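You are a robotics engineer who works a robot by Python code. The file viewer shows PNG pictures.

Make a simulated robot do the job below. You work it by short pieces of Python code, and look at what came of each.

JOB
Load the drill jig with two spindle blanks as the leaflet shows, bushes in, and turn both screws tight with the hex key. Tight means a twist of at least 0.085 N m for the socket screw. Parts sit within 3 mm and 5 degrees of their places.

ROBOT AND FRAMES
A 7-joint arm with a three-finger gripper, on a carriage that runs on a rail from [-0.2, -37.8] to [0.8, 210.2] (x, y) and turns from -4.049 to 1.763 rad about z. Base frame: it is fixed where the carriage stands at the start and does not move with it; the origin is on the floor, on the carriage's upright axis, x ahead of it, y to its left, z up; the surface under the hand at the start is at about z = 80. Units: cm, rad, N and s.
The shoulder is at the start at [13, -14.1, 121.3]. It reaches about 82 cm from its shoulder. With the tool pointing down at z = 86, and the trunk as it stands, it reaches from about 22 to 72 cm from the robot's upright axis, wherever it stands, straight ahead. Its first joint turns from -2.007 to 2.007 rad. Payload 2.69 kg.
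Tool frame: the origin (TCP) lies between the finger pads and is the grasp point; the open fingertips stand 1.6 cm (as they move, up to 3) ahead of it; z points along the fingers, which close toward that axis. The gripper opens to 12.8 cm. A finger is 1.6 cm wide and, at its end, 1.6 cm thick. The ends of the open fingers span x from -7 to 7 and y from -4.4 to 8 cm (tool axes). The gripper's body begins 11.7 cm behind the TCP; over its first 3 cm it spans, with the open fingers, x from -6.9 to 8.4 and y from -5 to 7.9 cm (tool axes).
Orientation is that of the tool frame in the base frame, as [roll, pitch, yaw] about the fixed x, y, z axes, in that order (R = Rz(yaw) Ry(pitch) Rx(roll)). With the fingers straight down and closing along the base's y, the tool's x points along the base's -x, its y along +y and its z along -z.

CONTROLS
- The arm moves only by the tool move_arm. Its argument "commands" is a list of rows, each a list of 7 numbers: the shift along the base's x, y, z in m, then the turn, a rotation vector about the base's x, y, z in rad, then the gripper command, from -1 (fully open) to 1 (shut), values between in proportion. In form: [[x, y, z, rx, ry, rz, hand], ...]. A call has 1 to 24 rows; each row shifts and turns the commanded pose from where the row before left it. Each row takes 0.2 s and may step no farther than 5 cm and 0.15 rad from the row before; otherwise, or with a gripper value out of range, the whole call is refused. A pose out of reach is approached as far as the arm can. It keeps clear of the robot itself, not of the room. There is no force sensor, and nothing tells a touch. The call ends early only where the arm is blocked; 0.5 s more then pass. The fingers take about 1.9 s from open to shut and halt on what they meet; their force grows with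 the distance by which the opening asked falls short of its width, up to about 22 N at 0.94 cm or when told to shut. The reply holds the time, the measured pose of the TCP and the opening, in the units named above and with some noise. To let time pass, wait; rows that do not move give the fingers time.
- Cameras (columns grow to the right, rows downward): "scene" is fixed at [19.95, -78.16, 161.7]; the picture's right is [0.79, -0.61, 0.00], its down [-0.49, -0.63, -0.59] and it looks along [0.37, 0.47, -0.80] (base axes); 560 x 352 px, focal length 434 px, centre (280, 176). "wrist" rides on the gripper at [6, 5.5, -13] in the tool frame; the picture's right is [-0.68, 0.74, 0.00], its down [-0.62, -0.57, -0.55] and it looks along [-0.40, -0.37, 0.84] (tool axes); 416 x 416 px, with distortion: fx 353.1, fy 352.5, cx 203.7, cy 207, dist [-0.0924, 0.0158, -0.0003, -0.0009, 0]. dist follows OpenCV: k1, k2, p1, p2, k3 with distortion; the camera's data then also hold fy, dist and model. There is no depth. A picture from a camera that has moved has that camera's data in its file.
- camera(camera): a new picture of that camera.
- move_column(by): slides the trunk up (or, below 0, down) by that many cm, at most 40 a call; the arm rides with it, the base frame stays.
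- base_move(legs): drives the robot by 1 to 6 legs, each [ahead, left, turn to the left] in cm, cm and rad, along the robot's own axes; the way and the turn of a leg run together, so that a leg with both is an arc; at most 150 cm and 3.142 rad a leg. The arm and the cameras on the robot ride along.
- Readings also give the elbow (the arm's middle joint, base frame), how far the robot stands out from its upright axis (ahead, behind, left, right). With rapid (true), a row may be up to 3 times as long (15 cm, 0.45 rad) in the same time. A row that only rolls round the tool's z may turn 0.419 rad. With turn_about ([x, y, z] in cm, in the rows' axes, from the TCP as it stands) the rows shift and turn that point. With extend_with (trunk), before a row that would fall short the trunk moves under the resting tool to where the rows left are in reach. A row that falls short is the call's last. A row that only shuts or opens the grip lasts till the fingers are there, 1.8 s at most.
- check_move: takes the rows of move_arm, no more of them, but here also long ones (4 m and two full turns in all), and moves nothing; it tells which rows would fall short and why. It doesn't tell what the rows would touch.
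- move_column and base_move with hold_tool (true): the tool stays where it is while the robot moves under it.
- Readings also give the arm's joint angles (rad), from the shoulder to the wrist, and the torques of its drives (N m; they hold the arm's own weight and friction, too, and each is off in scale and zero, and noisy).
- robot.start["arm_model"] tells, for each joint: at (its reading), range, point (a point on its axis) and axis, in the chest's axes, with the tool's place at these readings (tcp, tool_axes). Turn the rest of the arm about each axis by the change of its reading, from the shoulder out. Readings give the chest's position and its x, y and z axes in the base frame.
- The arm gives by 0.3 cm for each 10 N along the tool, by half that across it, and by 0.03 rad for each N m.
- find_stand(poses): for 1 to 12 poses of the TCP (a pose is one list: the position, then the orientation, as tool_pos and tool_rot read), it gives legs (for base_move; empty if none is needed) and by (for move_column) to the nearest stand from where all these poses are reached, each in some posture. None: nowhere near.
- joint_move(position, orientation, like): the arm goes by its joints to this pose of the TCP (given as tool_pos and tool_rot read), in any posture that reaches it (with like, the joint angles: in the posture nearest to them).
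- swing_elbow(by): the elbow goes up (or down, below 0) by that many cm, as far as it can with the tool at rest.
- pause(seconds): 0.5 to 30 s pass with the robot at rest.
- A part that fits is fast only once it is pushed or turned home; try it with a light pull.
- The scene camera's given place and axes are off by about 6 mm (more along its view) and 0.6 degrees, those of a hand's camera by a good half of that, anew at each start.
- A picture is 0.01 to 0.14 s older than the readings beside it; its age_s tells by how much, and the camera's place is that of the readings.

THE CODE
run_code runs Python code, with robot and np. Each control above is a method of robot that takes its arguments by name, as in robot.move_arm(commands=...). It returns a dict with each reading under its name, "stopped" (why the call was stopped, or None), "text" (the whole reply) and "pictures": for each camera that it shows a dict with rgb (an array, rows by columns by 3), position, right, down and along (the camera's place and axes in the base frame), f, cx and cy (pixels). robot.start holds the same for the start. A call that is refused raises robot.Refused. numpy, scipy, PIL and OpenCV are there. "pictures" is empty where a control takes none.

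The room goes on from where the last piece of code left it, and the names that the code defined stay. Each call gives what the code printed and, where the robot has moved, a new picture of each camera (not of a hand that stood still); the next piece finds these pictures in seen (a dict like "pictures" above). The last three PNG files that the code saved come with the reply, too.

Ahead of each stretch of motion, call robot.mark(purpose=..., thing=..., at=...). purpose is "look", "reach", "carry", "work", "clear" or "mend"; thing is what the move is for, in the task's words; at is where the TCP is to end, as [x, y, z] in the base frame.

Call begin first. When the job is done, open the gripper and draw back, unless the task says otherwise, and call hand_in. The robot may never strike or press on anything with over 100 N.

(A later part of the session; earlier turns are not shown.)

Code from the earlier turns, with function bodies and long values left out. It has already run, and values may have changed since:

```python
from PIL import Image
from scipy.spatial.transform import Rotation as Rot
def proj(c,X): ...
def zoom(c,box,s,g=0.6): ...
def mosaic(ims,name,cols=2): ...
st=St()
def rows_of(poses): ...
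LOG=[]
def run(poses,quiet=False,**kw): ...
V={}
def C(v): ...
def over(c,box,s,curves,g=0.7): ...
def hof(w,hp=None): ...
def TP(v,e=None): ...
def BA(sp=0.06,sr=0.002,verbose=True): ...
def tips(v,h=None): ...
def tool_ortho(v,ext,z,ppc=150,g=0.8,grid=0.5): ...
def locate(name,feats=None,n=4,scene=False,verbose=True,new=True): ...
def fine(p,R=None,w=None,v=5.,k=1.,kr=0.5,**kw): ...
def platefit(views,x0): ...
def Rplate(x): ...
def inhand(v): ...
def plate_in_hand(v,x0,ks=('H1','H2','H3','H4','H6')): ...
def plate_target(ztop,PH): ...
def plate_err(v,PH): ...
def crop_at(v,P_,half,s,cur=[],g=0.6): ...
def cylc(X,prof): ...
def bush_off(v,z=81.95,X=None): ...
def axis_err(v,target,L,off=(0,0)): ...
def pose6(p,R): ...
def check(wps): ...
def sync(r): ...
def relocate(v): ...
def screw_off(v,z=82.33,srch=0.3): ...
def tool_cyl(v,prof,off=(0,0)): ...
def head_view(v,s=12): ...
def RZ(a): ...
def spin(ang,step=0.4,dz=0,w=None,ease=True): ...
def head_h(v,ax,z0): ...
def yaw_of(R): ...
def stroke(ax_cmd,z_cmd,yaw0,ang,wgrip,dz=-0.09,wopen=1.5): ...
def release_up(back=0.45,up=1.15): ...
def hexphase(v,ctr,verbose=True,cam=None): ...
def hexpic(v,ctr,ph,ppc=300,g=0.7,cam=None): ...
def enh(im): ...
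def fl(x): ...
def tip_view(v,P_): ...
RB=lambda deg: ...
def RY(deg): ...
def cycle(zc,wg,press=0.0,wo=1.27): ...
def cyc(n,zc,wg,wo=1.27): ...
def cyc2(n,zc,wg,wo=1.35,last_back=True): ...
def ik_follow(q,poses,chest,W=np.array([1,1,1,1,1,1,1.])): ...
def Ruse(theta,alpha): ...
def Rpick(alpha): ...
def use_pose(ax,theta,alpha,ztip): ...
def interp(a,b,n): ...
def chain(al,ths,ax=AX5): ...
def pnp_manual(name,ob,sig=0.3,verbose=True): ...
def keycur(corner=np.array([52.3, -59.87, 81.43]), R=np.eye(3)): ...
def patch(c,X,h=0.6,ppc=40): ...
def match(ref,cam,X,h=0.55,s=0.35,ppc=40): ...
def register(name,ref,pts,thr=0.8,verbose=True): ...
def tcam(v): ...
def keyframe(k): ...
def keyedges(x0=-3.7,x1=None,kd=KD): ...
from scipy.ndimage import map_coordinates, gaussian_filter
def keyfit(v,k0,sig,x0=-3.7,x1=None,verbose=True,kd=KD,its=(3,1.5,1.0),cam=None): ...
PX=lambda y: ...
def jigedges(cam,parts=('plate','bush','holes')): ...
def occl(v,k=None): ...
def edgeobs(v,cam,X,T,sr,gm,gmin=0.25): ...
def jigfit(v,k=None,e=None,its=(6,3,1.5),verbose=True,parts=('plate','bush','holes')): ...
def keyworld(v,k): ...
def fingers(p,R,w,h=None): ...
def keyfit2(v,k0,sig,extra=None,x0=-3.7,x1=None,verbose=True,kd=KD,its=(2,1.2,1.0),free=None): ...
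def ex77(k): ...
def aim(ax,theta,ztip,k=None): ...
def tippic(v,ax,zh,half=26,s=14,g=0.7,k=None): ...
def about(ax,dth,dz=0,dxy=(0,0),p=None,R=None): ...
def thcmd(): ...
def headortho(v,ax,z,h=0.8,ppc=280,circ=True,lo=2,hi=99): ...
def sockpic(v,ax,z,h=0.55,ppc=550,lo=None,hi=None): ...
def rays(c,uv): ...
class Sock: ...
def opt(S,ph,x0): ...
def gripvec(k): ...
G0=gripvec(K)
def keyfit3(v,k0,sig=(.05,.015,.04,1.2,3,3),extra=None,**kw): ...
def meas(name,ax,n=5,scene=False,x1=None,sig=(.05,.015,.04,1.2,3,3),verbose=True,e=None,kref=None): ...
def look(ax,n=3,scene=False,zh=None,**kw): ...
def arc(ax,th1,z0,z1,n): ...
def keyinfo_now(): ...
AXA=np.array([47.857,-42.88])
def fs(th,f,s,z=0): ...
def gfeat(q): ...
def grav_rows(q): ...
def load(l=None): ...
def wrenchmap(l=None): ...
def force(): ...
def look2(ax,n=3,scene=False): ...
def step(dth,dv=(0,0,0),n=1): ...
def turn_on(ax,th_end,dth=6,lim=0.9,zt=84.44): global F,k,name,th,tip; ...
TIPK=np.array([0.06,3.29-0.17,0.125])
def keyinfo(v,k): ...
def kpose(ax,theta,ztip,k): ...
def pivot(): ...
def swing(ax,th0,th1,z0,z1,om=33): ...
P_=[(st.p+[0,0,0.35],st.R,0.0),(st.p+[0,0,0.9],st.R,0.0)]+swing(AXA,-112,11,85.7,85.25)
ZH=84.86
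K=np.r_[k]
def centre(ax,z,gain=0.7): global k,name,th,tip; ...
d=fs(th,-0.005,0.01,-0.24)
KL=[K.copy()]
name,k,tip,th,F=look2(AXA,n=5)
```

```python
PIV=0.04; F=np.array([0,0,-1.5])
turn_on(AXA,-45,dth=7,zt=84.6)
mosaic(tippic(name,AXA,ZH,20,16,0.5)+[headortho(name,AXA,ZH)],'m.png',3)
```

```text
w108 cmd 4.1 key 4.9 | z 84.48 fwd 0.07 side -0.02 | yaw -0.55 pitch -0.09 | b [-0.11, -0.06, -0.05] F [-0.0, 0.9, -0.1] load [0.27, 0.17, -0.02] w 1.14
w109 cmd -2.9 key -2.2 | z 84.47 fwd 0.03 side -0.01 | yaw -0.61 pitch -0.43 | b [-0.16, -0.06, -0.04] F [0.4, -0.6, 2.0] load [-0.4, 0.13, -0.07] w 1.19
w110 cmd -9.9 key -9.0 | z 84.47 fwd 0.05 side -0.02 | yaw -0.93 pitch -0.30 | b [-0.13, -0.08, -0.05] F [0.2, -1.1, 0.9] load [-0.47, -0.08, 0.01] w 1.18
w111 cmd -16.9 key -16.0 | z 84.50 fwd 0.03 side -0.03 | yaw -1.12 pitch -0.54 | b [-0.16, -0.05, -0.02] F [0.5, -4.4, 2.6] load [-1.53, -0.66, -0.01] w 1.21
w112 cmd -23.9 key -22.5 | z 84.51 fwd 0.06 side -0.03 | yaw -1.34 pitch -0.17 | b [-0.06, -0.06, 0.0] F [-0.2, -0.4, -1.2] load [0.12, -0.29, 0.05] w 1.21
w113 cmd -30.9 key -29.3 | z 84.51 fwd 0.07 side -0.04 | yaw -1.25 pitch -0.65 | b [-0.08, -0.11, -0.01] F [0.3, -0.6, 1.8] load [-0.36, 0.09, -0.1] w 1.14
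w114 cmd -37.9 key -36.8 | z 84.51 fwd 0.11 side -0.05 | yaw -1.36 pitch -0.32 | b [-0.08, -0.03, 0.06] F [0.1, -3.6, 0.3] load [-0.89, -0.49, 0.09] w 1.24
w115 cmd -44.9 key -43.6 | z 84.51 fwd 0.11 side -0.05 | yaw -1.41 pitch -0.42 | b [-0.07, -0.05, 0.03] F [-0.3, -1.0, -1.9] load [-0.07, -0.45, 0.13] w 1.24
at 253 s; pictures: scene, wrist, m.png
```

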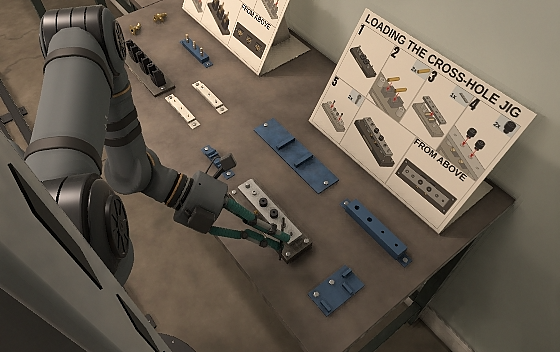

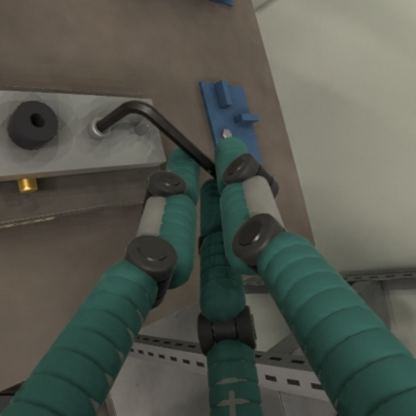

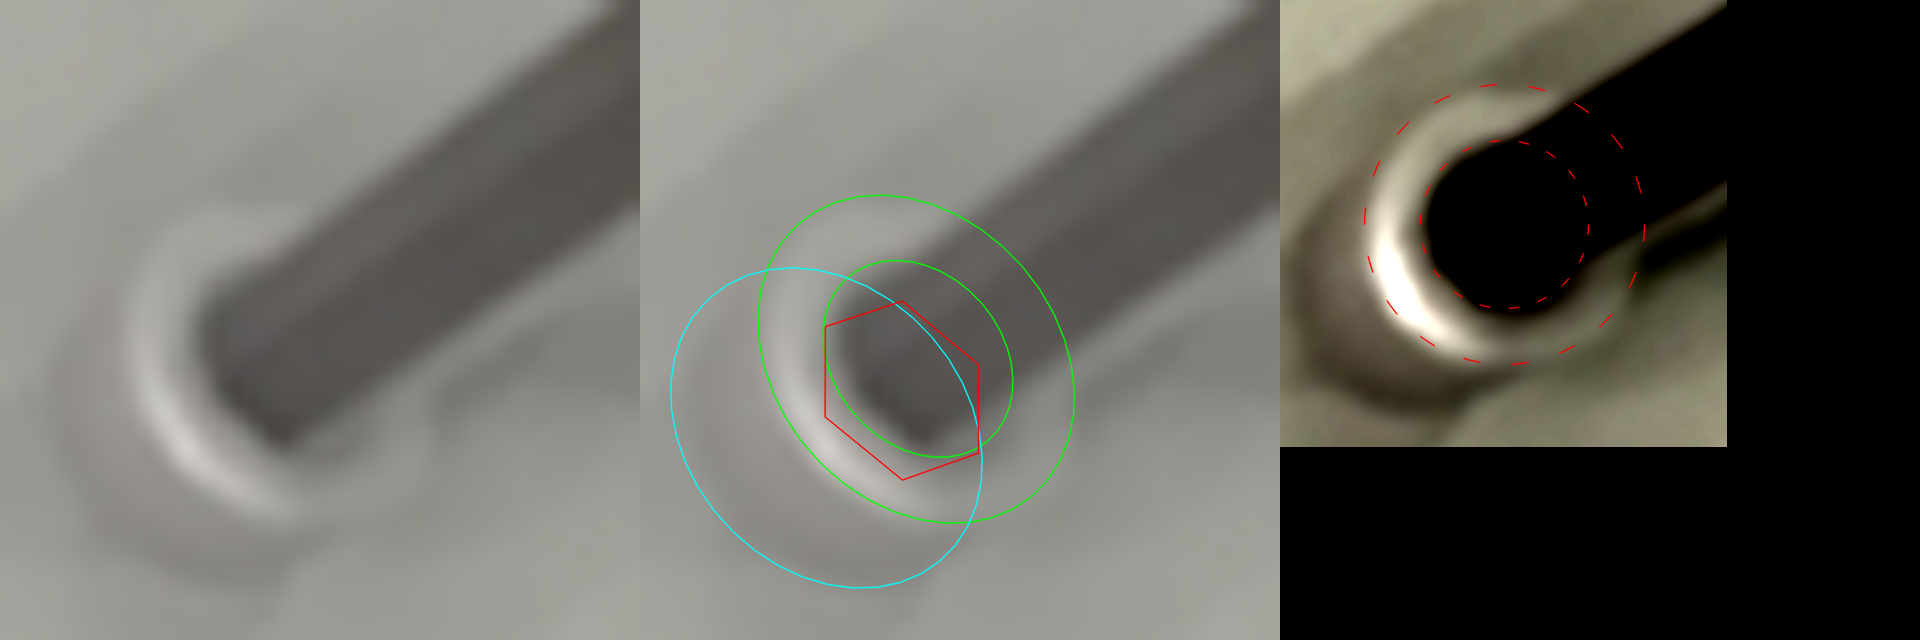

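```python
turn_on(AXA,-109,dth=7,zt=84.6)
print(st.last['joint angles'])
mosaic(tippic(name,AXA,ZH,20,16,0.5)+[headortho(name,AXA,ZH)],'m.png',3)
```

```text
w116 cmd -51.9 key -50.7 | z 84.46 fwd 0.15 side -0.06 | yaw -1.39 pitch -0.40 | b [-0.07, -0.08, 0.01] F [0.0, -2.0, 0.2] load [-0.49, -0.08, 0.08] w 1.13
w117 cmd -58.9 key -57.8 | z 84.32 fwd 0.19 side -0.06 | yaw -1.19 pitch -0.49 | b [-0.08, -0.09, -0.14] F [0.2, -2.8, 1.1] load [-0.75, 0.04, 0.04] w 1.13
w118 cmd -65.9 key -65.2 | z 84.35 fwd 0.19 side -0.06 | yaw -1.11 pitch -0.18 | b [-0.05, -0.02, -0.06] F [0.2, -4.1, 0.9] load [-1.08, -0.08, 0.07] w 1.15
w119 cmd -72.9 key -71.9 | z 84.41 fwd 0.16 side -0.05 | yaw -1.19 pitch -0.39 | b [-0.01, -0.0, 0.01] F [0.1, -3.3, 0.5] load [-0.86, -0.01, 0.09] w 1.15
w120 cmd -79.9 key -78.7 | z 84.40 fwd 0.16 side -0.05 | yaw -0.96 pitch -0.50 | b [-0.02, -0.04, -0.01] F [-0.0, -0.7, -0.3] load [-0.2, -0.1, 0.03] w 1.13
w121 cmd -86.9 key -86.1 | z 84.41 fwd 0.16 side -0.05 | yaw -0.67 pitch -0.37 | b [-0.02, 0.0, 0.04] F [-0.1, 0.5, -0.5] load [0.15, -0.05, 0.03] w 1.13
w122 cmd -93.9 key -93.0 | z 84.26 fwd 0.29 side -0.10 | yaw -0.97 pitch -0.36 | b [-0.09, -0.05, -0.12] F [0.1, -2.1, 0.4] load [-0.57, 0.02, 0.05] w 1.13
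w123 cmd -100.9 key -99.7 | z 84.04 fwd 0.43 side -0.19 | yaw -0.95 pitch -0.39 | b [-0.27, -0.08, -0.47] F [0.1, -1.6, 0.6] load [-0.42, 0.07, 0.02] w 1.13
w124 cmd -107.9 key -106.3 | z 83.84 fwd 0.62 side -0.21 | yaw -0.78 pitch -0.57 | b [-0.44, -0.24, -0.73] F [0.2, -0.1, 1.2] load [0.05, 0.41, -0.0] w 1.19
[-0.209, -0.267, 1.47, 1.524, 2.876, -1.37, 1.799]
at 258 s; pictures: scene, wrist, m.png
```

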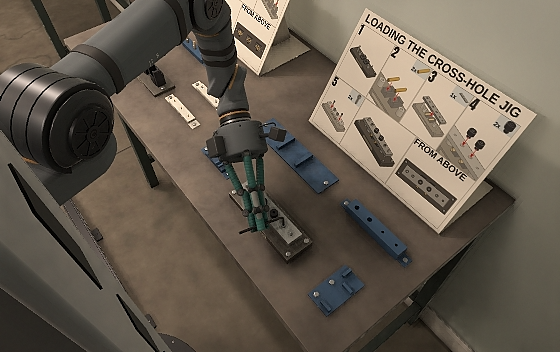

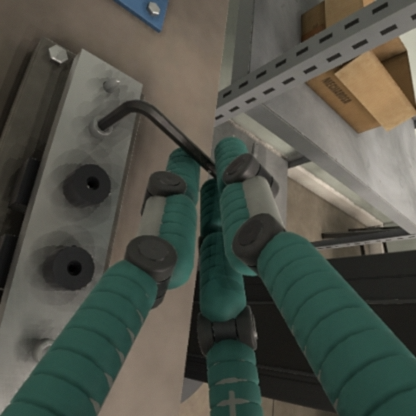

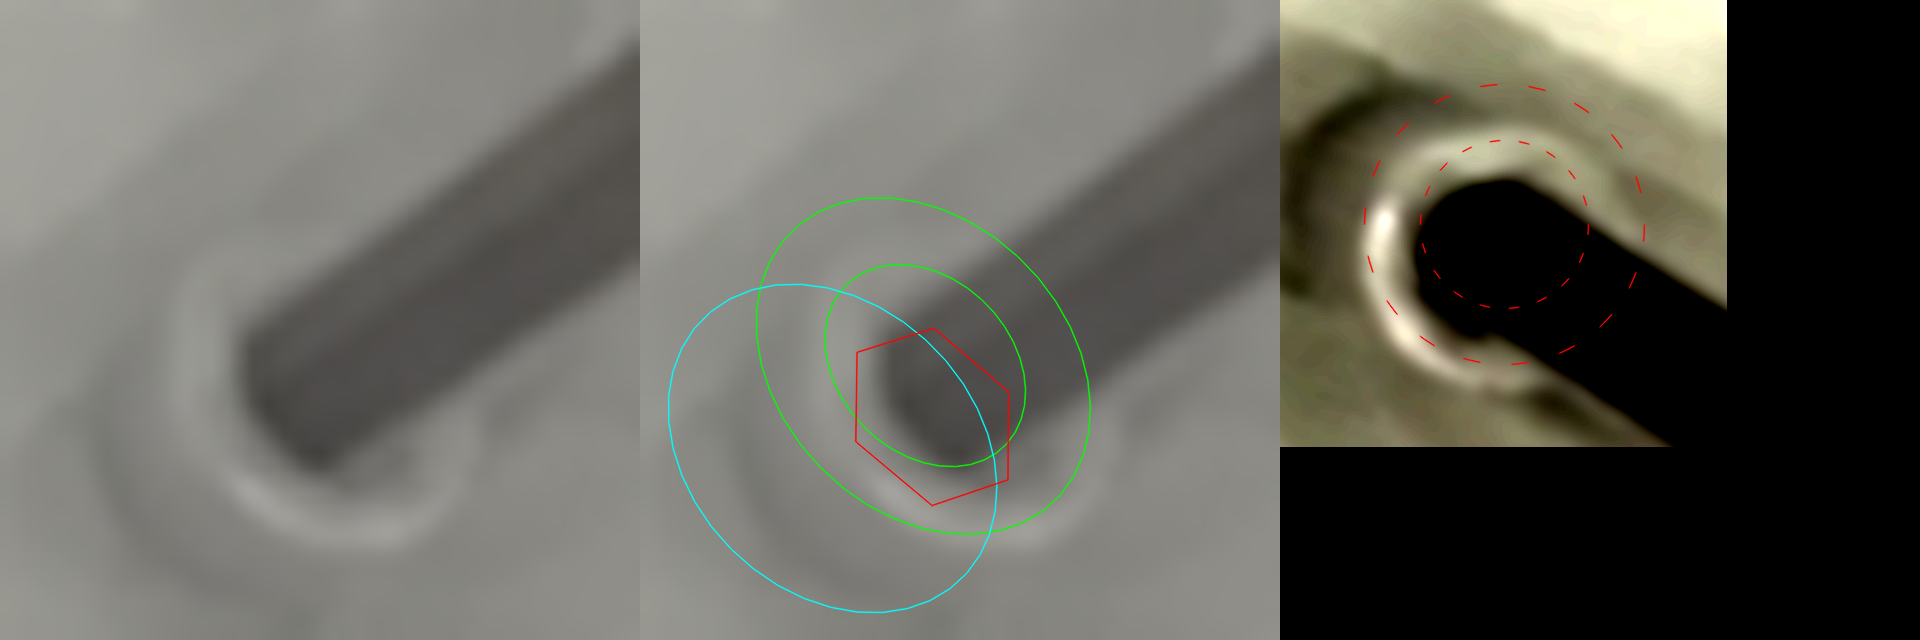

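```python
thk=thcmd()-(KL[0][4]-K[4])+0.1; K=np.r_[KL[0]]; print(thk,thcmd(),K)
st.b=np.array([-0.2,-0.04,0.06]); st.B=TP('w106')[1]@V['w106']['cR'].T
P_=[(st.p+[0,0,0.35],st.R,0.0),(st.p+[0,0,0.9],st.R,0.0)]+swing(AXA,thk,thk+123,85.65,85.15)
txt=robot.check_move(commands=rows_of(P_))['text']; print(len(P_),txt)
if txt.startswith('every'):
    robot.mark(purpose='work',thing='hex key in the far screw',at=[float(x) for x in kpose(AXA,thk+123,84.6,K)[0].round(1)])
    r=run(P_); name,k,tip,th=look(AXA,n=8,scene=True)
    mosaic(tippic(name,AXA,ZH,20,16,0.5)+[headortho(name,AXA,ZH)],'m.png',3)
```

```text
-107.05436630331168 -107.15586868838889 [ 4.79  0.31  1.78 30.15 -4.43 -3.62]
23 every row is in reach
t 263.5 pos [47.4, -47.99, 89.12] cmd [ 47.48 -47.85  89.14] rot err [-0.005, 0.002, 0.005] w 1.16 stop None
  q [1.22, -1.225, 1.71, 2.306, 0.817, -2.48, 2.33] tq [0.81, -0.56, -10.43, 2.14, -0.15, -1.18, 0.08]
w125 th cmd 15.8 key 13.2 | tip z 84.93 fwd 0.241 side -0.080 (on top: 0.293 -0.091) | lean f 0.006 s -0.025 | dk [0.12, 2.89, 1.47] b [-0.16, -0.06, -0.04] read [-0.08, -0.14, -0.02] tq [-0.15, -1.18, 0.08] w 1.16
at 263 s; pictures: scene, wrist, m.png
```

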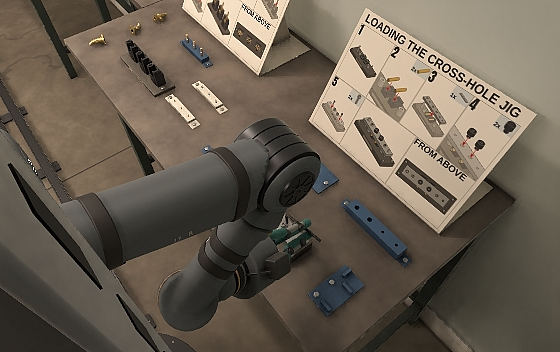

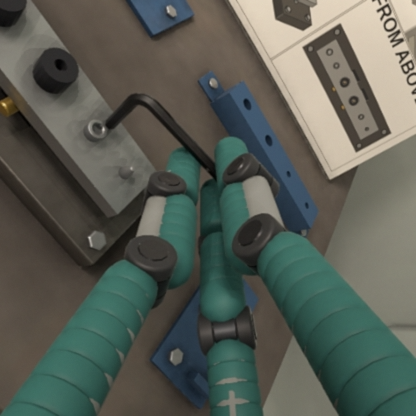

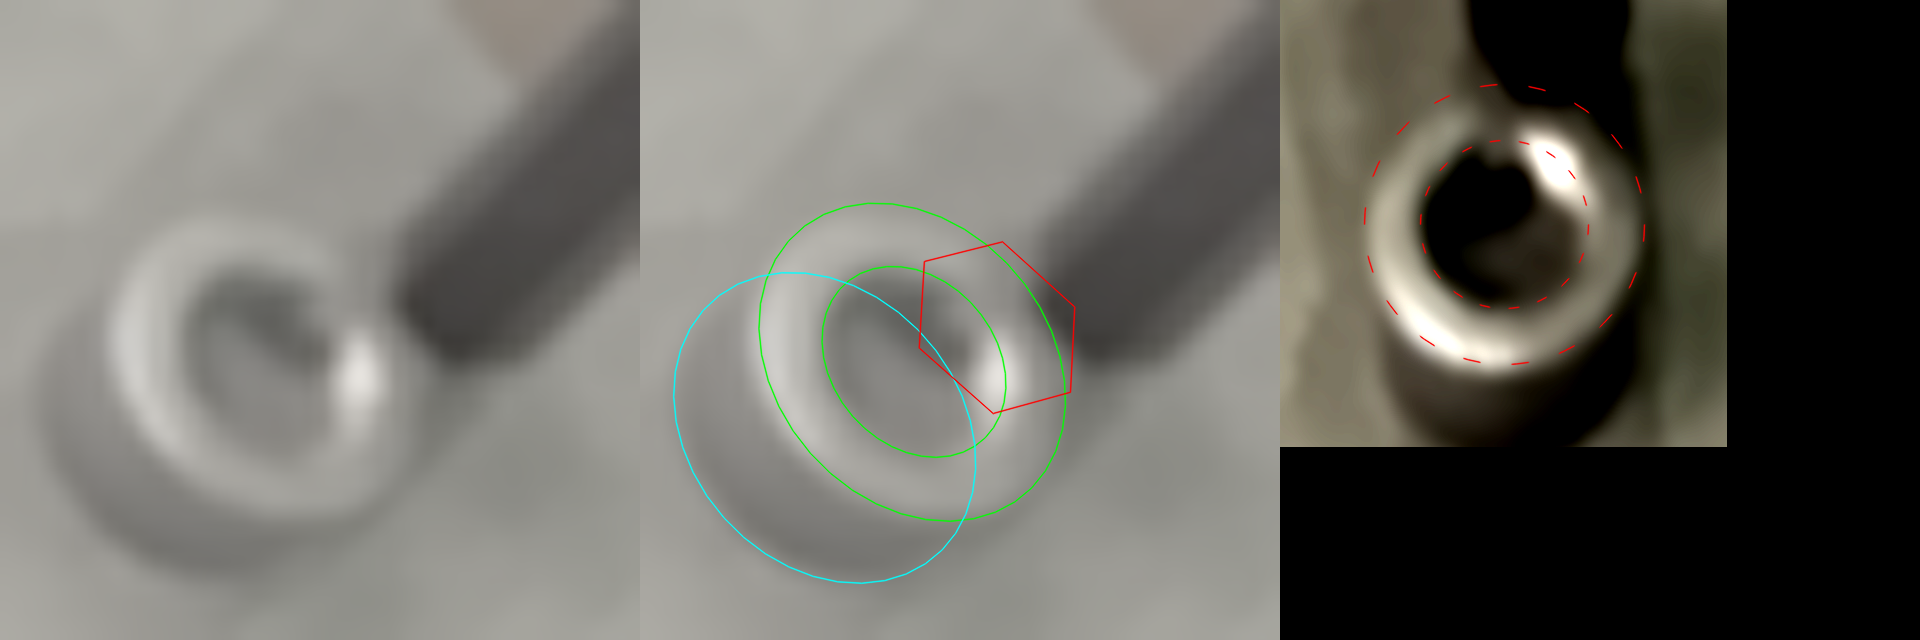

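```python
print(load().round(2),force().round(1)); print(r['text'])
mosaic([over(tcam(v),(75,80,225,190),5,keycur(*keyframe(K))[:4],g=0.55) for v in ('w124',name)]+[zoom(V[v],(75,80,225,190),5,0.55) for v in ('w105',name)],'m.png',2)
Image.fromarray(zoom(V[name+'s'],(250,195,340,285),10,0.6)).save('o3.png')
```

```text
[ 0.04 -0.18  0.07] [-0.3  0.5 -1.7]
time_s: 263.5
tool_pos: [47.4, -47.99, 89.12]
tool_rot: [2.09, 0.065, 1.773]
grip_width: 1.16
joint angles: [1.22, -1.225, 1.71, 2.306, 0.817, -2.48, 2.33]
joint torques: [0.81, -0.56, -10.43, 2.14, -0.15, -1.18, 0.08]
elbow: [38.88, -52.0, 120.62]
joints allow a turn about the tool's z of: [0.873, -5.411]
trunk travel left (down, up): [-87.4, 11.6]
robot x, y, heading: [-0.03, -37.03, -0.001]
stands out: [51.2, 21.8, 268.4, 21.8]
chest position: [-0.18, -37.25, 128.2]
chest axes: [[1.0, -0.0033, 0.0002], [0.0033, 1.0, 0.0001], [-0.0002, -0.0001, 1.0]]
at 263 s; pictures: m.png, o3.png
```

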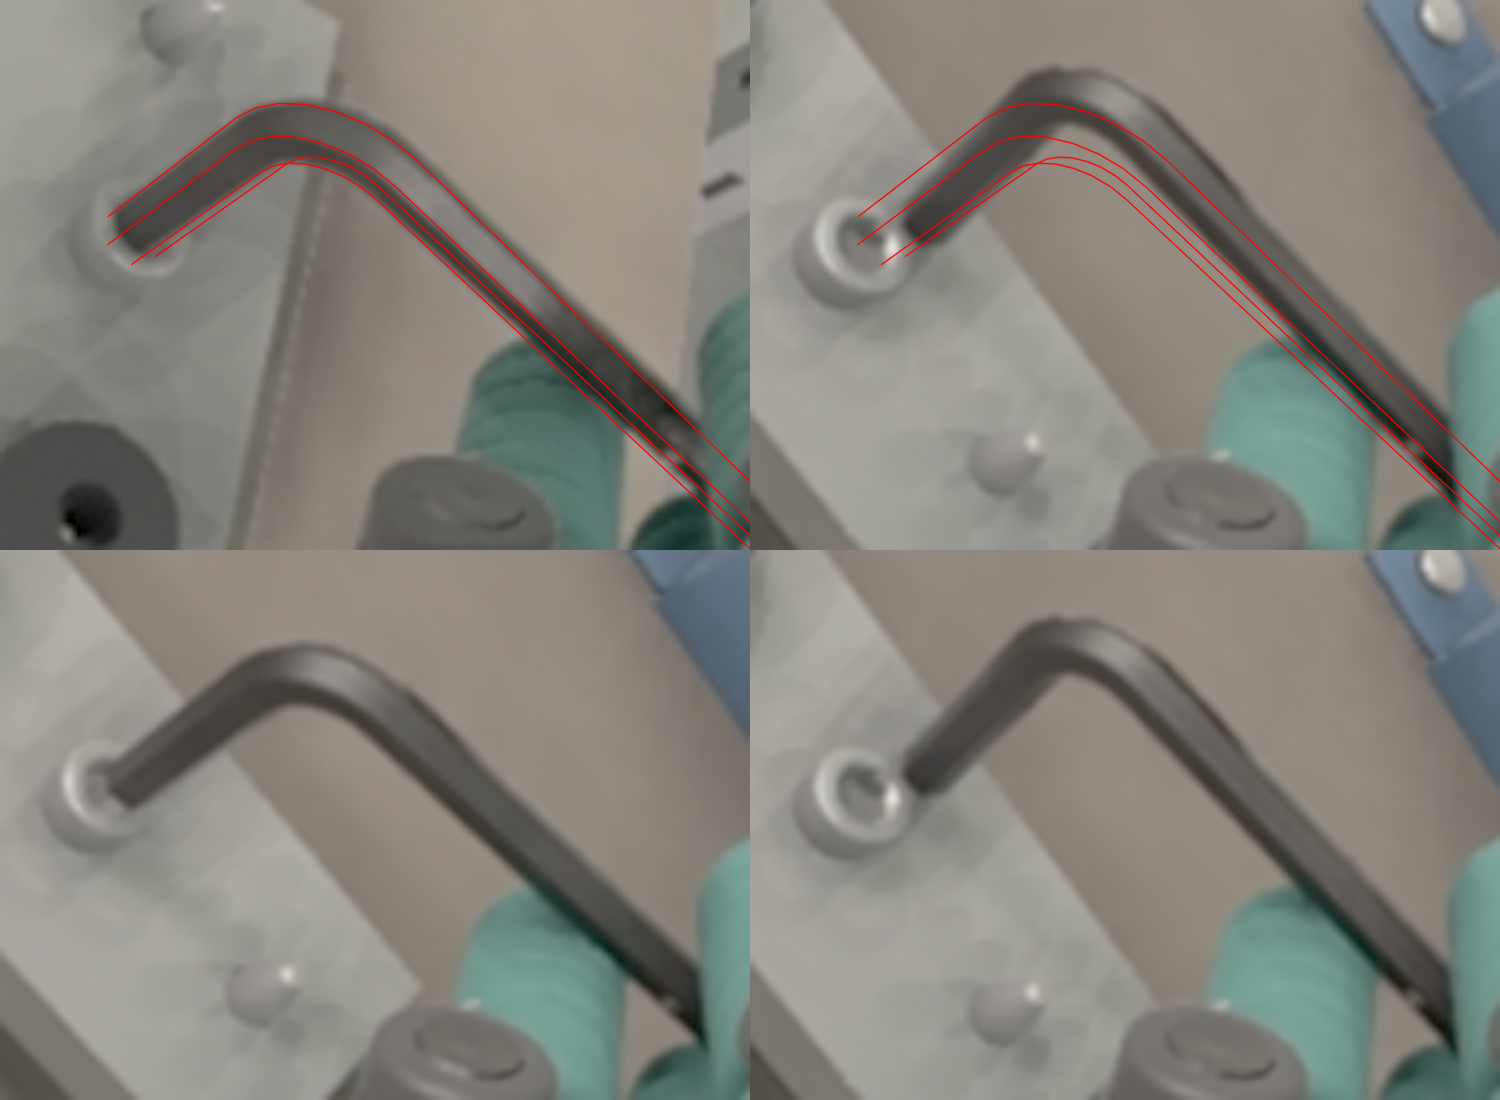

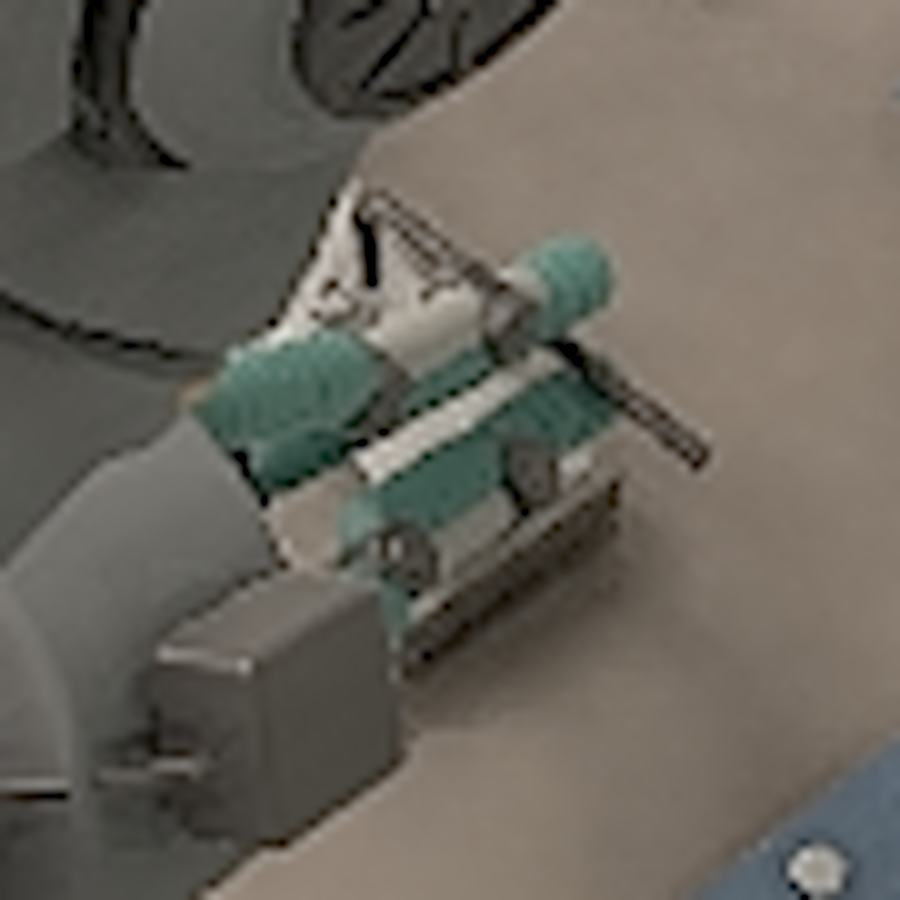

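```python
def kfrom(g,roll,yaw,pitch):
    _,R=keyframe([0,0,0,roll,yaw,pitch]); return np.r_[np.array([0,g[1],g[2]])+g[0]*R[:,0],roll,yaw,pitch]
print(gripvec(K),G0)
best=[]
for yaw in (4,7,10,13):
    k=keyfit3(name,kfrom([4.87,0.33,2.03],30,yaw,1.0),(.1,.02,.15,2,5,5),its=(5,3,1.5,1.0)); best.append(k); print('    grip',gripvec(k))
k=best[2]; V[name]['k']=k
cs=C(name+'s'); cw,Rw=keyworld(name,k)
axis=[cw+np.array([[-9.2,0,0],[-0.9,0,0],[-0.26,0.26,0],[0,0.9,0],[0,3.29,0]])@Rw.T]
mosaic([over(tcam(name),(75,80,225,190),5,keycur(*keyframe(k))[:4],g=0.55),over(cs,(275,205,330,250),13,axis+fingers(*TP(name),1.16)[::2],g=0.7)],'m.png',2)
print(keyinfo(name,k)[:2])
S=Sock(name,AXA,ZH); o=opt(S,47,[0.0,0.0,0.26,0.07,0.175,0.16]) ; x=o.x
print('%.2f'%o.fun,'ph %.1f dx %.3f dy %.3f a %.3f ch %.3f dep %.3f sg %.2f'%(x[0]*100,x[1],x[2],x[3],x[4],x[5]*2,x[6]*4+.05))
print('   ',[(ph,round(float(S.fit(ph,x[1],x[2],a=x[3],ch=abs(x[4]),dep=x[5]*2,sg=abs(x[6])*4+.05,cone=True)),2)) for ph in range(0,60,6)])
Image.fromarray(sockpic(name,AXA,ZH)).save('o.png')
for l in LOG[-40:]: print(l['time_s'],l['chest position'][2],l['joint angles']) if l['time_s']>245 and int(l['time_s']*10)%3==0 else None
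```

```text
[4.82 0.23 2.25] [4.89 0.33 2.03]
w125 k [4.892, 0.352, 2.604, 30.494, 6.021, 3.168] tip [4.711, -2.483, 4.262] n 51 rms 0.35 [ 0.6 -0.3 -0.1]
    grip [4.93 0.32 2.02]
w125 k [4.899, 0.253, 2.879, 29.99, 7.913, 5.548] tip [4.582, -2.594, 4.497] n 52 rms 0.35 [ 1.  -0.2  0.1]
    grip [4.97 0.33 2.05]
w125 k [4.824, 0.527, 2.363, 30.619, 7.94, 1.892] tip [4.716, -2.307, 4.032] n 31 rms 0.35 [ 0.  -0.4 -2.2]
    grip [4.87 0.32 1.7 ]
w125 k [4.719, 0.474, 4.127, 17.657, 6.564, 0.62] tip [4.684, -2.662, 5.123] n 65 rms 0.32 [-1.2  1.4 10.4]
    grip [4.75 0.36 3.59]
(array([ 48.59, -43.  ,  84.96]), np.float64(3.668871437431875))
5.26 ph 44.6 dx -0.006 dy -0.010 a 0.271 ch 0.056 dep 0.375 sg 0.81
    [(0, 9.54), (6, 10.57), (12, 11.23), (18, 11.29), (24, 10.62), (30, 9.24), (36, 7.31), (42, 5.55), (48, 5.9), (54, 7.95)]
246.0 122.08 [1.307, -1.463, 1.477, 2.539, 1.009, -2.466, 2.512]
247.2 123.76 [1.344, -1.497, 1.527, 2.445, 0.941, -2.382, 2.443]
248.7 124.87 [1.415, -1.778, 1.55, 2.356, 1.103, -2.196, 2.546]
250.5 125.99 [1.222, -2.121, 1.531, 2.227, 1.499, -1.543, 2.573]
251.1 125.84 [1.14, -2.122, 1.496, 2.182, 1.604, -1.37, 2.485]
253.5 125.97 [0.792, -1.861, 1.442, 1.909, 2.25, -1.121, 2.039]
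254.1 125.97 [0.707, -1.752, 1.445, 1.834, 2.405, -1.145, 1.957]
254.7 125.72 [0.63, -1.632, 1.447, 1.756, 2.55, -1.189, 1.881]
255.9 125.82 [0.513, -1.412, 1.456, 1.611, 2.768, -1.288, 1.808]
256.5 125.56 [0.419, -1.253, 1.456, 1.566, 2.855, -1.337, 1.798]
257.1 125.75 [0.232, -0.972, 1.463, 1.562, 2.887, -1.346, 1.808]
at 263 s; pictures: m.png, o.png
```

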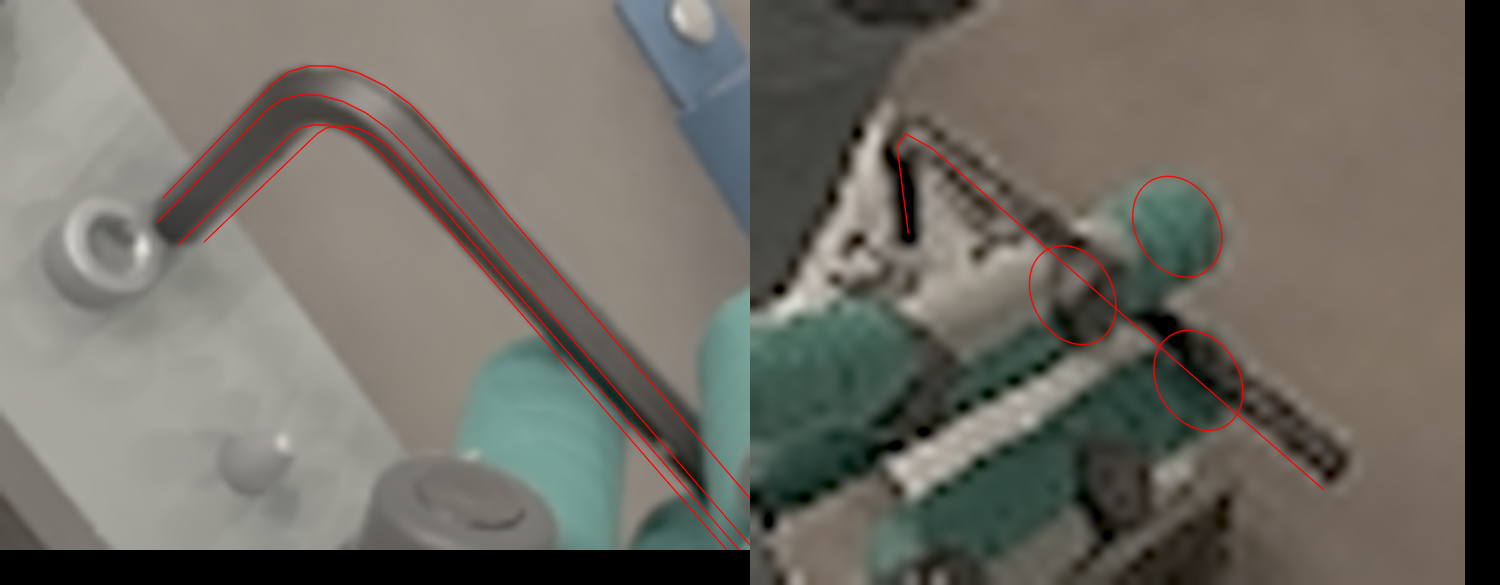

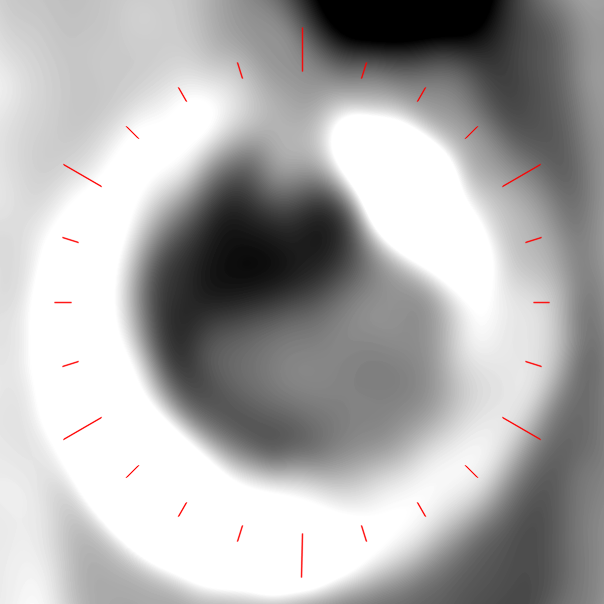

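```python
def sceneline(v,k,ss_long,ss_short,hw=3.2):
    cs=C(v+'s'); cw,Rw=keyworld(v,k); g=V[v+'s']['f32'].mean(2).astype(float); out=[]
    for loc,tan in [(np.array([s,0,0.]),np.array([1.,0,0])) for s in ss_long]+[(np.array([0,s,0.]),np.array([0,1.,0])) for s in ss_short]:
        X=cw+Rw@loc; u=proj(cs,X)[0]; t=proj(cs,X+0.1*Rw@tan)[0]-u; t/=np.linalg.norm(t); n=np.array([-t[1],t[0]]); u0=u.copy()
        for it in range(3):
            s=np.arange(-hw,hw+.01,0.1); pr=np.mean([map_coordinates(g,[(u+o*t)[1]+s*n[1]-.5,(u+o*t)[0]+s*n[0]-.5],order=1) for o in (-1,-.5,0,.5,1)],0)
            bg=np.interp(s,[-hw,hw],[pr[:6].mean(),pr[-6:].mean()]); dk=np.clip((bg-pr)/bg-0.05,0,0.35)
            if dk.sum()<0.5: break
            u=u+n*(dk@s)/dk.sum()
        else: out.append((loc,u,n))
    def ex(kk):
        cw,Rw=keyworld(v,kk); return np.array([(proj(cs,cw+Rw@loc)[0]-u)@n for loc,u,n in out])/0.2
    return ex,out
k=best[0]
for it in range(2):
    ex,out=sceneline(name,k,[-9,-8.6,-8.2,-7.8,-7.5,-1.2,-1.5,-1.9,-2.3],[1.8,2.3,2.8])
    k=keyfit3(name,kfrom([4.87,0.33,2.15],30,k[4],k[5]),(.1,.03,.25,2,5,5),extra=ex,its=(3,2,1.5,1.0)); print('    grip',gripvec(k))
V[name]['k']=k; cw,Rw=keyworld(name,k)
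axis=[cw+np.array([[-9.2,0,0],[-0.9,0,0],[-0.26,0.26,0],[0,0.9,0],[0,3.29,0]])@Rw.T]
mosaic([over(tcam(name),(75,80,225,190),6,keycur(*keyframe(k))[:4],g=0.55),over(cs,(275,205,330,250),14,axis+fingers(*TP(name),1.16)[::2],g=0.7)],'m.png',2)
print(keyinfo(name,k)[:2])
```

```text
w125 k [4.894, 0.379, 2.514, 30.642, 5.337, 2.479] tip [4.752, -2.452, 4.183] n 43 rms 0.36 [ 0.5 -0.  -0.6  0.   0.1 -0.4 -0.8  0.2 -0.7  0.8  3.1  2.8  0.4  0.2 -0.2]
    grip [4.92 0.33 2.01]
w125 k [4.894, 0.378, 2.517, 30.638, 5.353, 2.495] tip [4.751, -2.453, 4.186] n 43 rms 0.36 [ 0.5 -0.1 -0.5  0.1  0.1 -0.3 -0.8  0.1 -0.7  0.7  3.   3.4  0.3  0.2 -0.1]
    grip [4.92 0.33 2.01]
(array([ 48.64, -42.98,  84.76]), np.float64(6.252433607911655))
at 263 s; pictures: m.png
```

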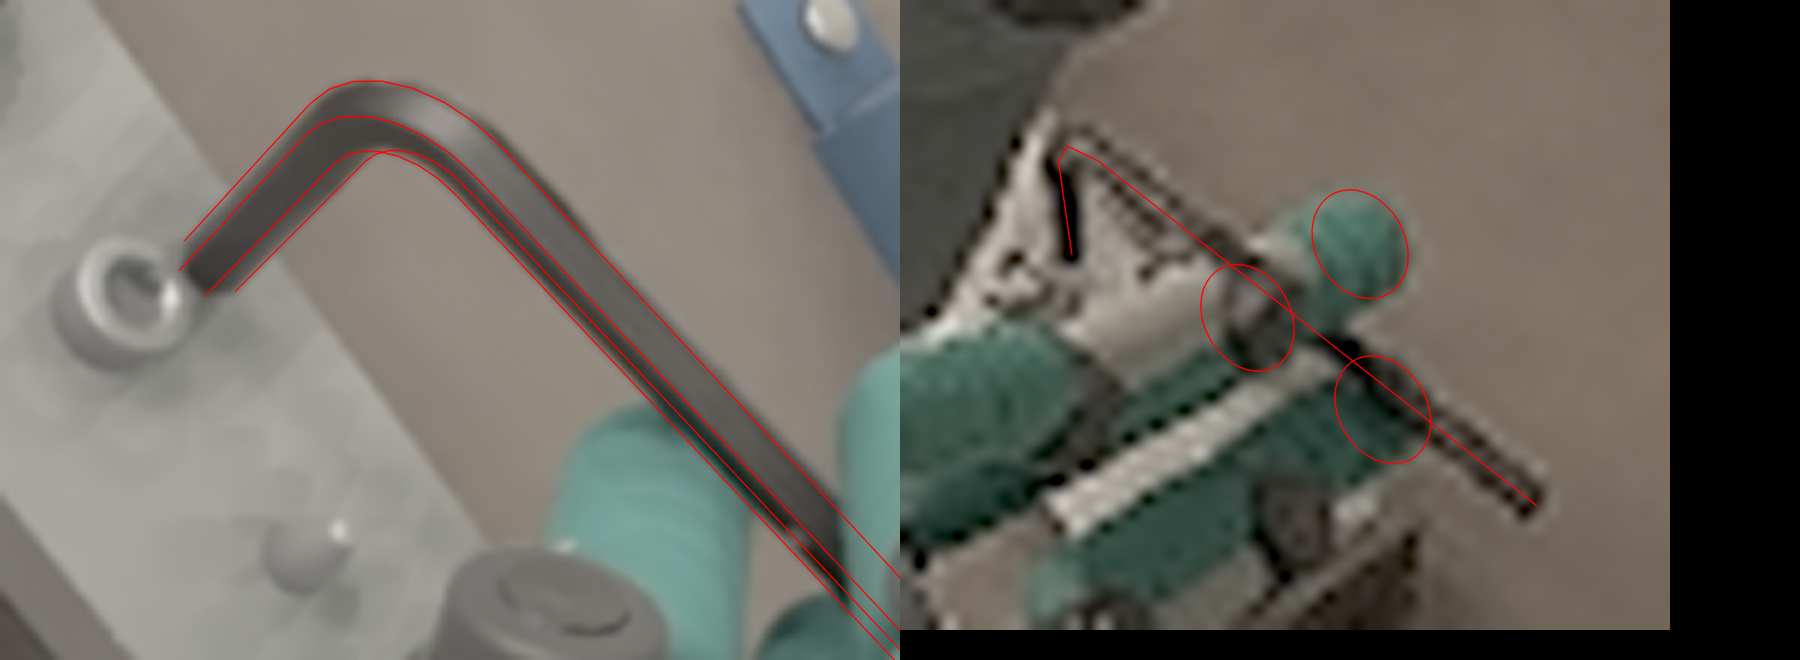

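```python
def radial(v,ax,z,rr,az=50):
    c=C(v); a0=np.arctan2(c['position'][1]-ax[1],c['position'][0]-ax[0]); aa=a0+np.radians(np.arange(-az,az+1,4)); g=c['f32'].mean(2).astype(float)
    X=np.stack([ax[0]+np.outer(np.cos(aa),rr),ax[1]+np.outer(np.sin(aa),rr),np.full((len(aa),len(rr)),z)],-1); uv=proj(c,X.reshape(-1,3))-.5
    return map_coordinates(g,[uv[:,1],uv[:,0]],order=3).reshape(len(aa),-1).mean(0)
AXT=np.array([47.85,-42.888]); rr=np.arange(0.3,0.72,0.005)
for v in ('w77b','w82','w83','w84','w86','w105','w106','w107','w125'):
    p=radial(v,AXT,84.28,rr,35); g=np.gradient(p); p2=radial(v,AXT,84.86,rr,35); g2=-np.gradient(p2)
    f=lambda g:(np.maximum(g-0.6*g.max(),0)@rr)/np.maximum(g-0.6*g.max(),0).sum()
    g[rr<0.36]=0
    print(v,'bottom edge r %.3f (contrast %.1f)  top edge r %.3f'%(f(g),g.max()*20,f(g2)), p[::8].round(0))
mosaic([headortho(v,AXT,84.28,h=1.0,ppc=220) for v in ('w82','w83','w105','w125')],'m.png',2)
```

```text
w77b bottom edge r 0.453 (contrast 16.4)  top edge r 0.467 [77. 75. 73. 76. 82. 87. 89. 90. 91. 93. 95.]
w82 bottom edge r 0.451 (contrast 16.7)  top edge r 0.469 [78. 75. 73. 76. 82. 87. 88. 88. 89. 90. 92.]
w83 bottom edge r 0.461 (contrast 25.6)  top edge r 0.483 [74. 71. 69. 71. 80. 89. 92. 93. 95. 96. 98.]
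w84 bottom edge r 0.468 (contrast 22.6)  top edge r 0.488 [72. 70. 68. 69. 76. 84. 88. 89. 91. 92. 94.]
w86 bottom edge r 0.466 (contrast 22.4)  top edge r 0.482 [71. 69. 66. 68. 75. 83. 87. 88. 90. 92. 94.]
w105 bottom edge r 0.482 (contrast 32.1)  top edge r 0.500 [72. 69. 66. 65. 72. 84. 92. 94. 95. 96. 98.]
w106 bottom edge r 0.480 (contrast 31.7)  top edge r 0.503 [70. 67. 64. 64. 71. 83. 90. 93. 94. 95. 97.]
w107 bottom edge r 0.479 (contrast 31.2)  top edge r 0.503 [67. 64. 61. 61. 69. 81. 88. 91. 91. 92. 94.]
w125 bottom edge r 0.488 (contrast 36.8)  top edge r 0.515 [67. 64. 61. 60. 67. 80. 91. 93. 94. 95. 97.]
at 263 s; pictures: m.png
```

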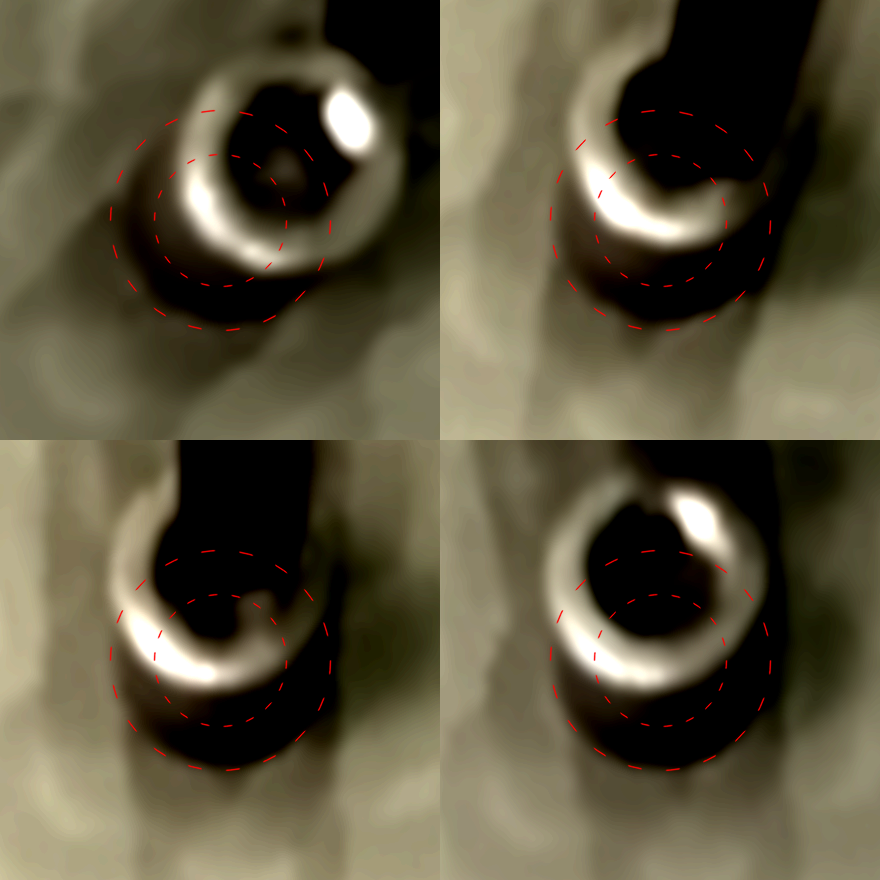

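```python
K=V[name]['k'].copy(); AXA=np.array([47.853,-42.885]); ZH=84.845
robot.mark(purpose='mend',thing='hex key in the far screw',at=[float(x) for x in kpose(AXA,-43.5,85.3,K)[0].round(1)])
st.b=np.array([-0.14,0.02,0.0]); st.B=TP('w92')[1]@V['w92']['cR'].T
P0=[(st.p+[0.03,0,0.5],st.R,0.0),(st.p+[0.03,0,1.3],st.R,0.0)]
th0=keyinfo_now(); w=np.array([.4,.8,1,1,1,1,1,1,.7,.3]); P1=[]
for t in np.cumsum(w)/w.sum():
    p,R=aim(AXA,th0+(-43.5-th0)*t,86.3); p0,R0=aim(AXA,th0,86.3); f=max(0,1-2*t)
    P1.append((p+(P0[-1][0]-p0)*f,Rot.from_rotvec(Rot.from_matrix(st.R@R0.T).as_rotvec()*f).as_matrix()@R,0.0))
P2=[(*aim(AXA,-43.5,z),0.0) for z in (85.9,85.5,85.35)]
P_=P0+P1+P2; txt=robot.check_move(commands=rows_of(P_))['text']; print(txt, np.abs(np.array(rows_of(P_))[:,3:6]).max())
if txt.startswith('every'):
    r=run(P_); name,k,tip,th=look(AXA,n=6,scene=True); print(r['chest position'])
    mosaic(tippic(name,AXA,ZH,20,16,0.5)+[headortho(name,AXA,ZH)],'m.png',3)
```

```text
every row is in reach 0.1054676493530344
t 266.8 pos [43.18, -45.41, 89.16] cmd [ 43.14 -45.45  89.21] rot err [-0.001, 0.003, 0.006] w 1.16 stop None
  q [0.995, -2.114, 1.499, 2.117, 1.789, -1.201, 2.506] tq [0.83, -0.31, -10.85, 2.95, 0.75, -1.12, 0.05]
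w126 th cmd -43.6 key -44.4 | tip z 85.09 fwd 0.099 side 0.065 (on top: 0.275 0.075) | lean f 0.003 s -0.028 | dk [0.25, 1.38, 1.72] b [-0.05, 0.09, -0.11] read [0.04, 0.04, -0.05] tq [0.75, -1.12, 0.05] w 1.16
[-0.05, -37.24, 127.22]
at 267 s; pictures: scene, wrist, m.png
```

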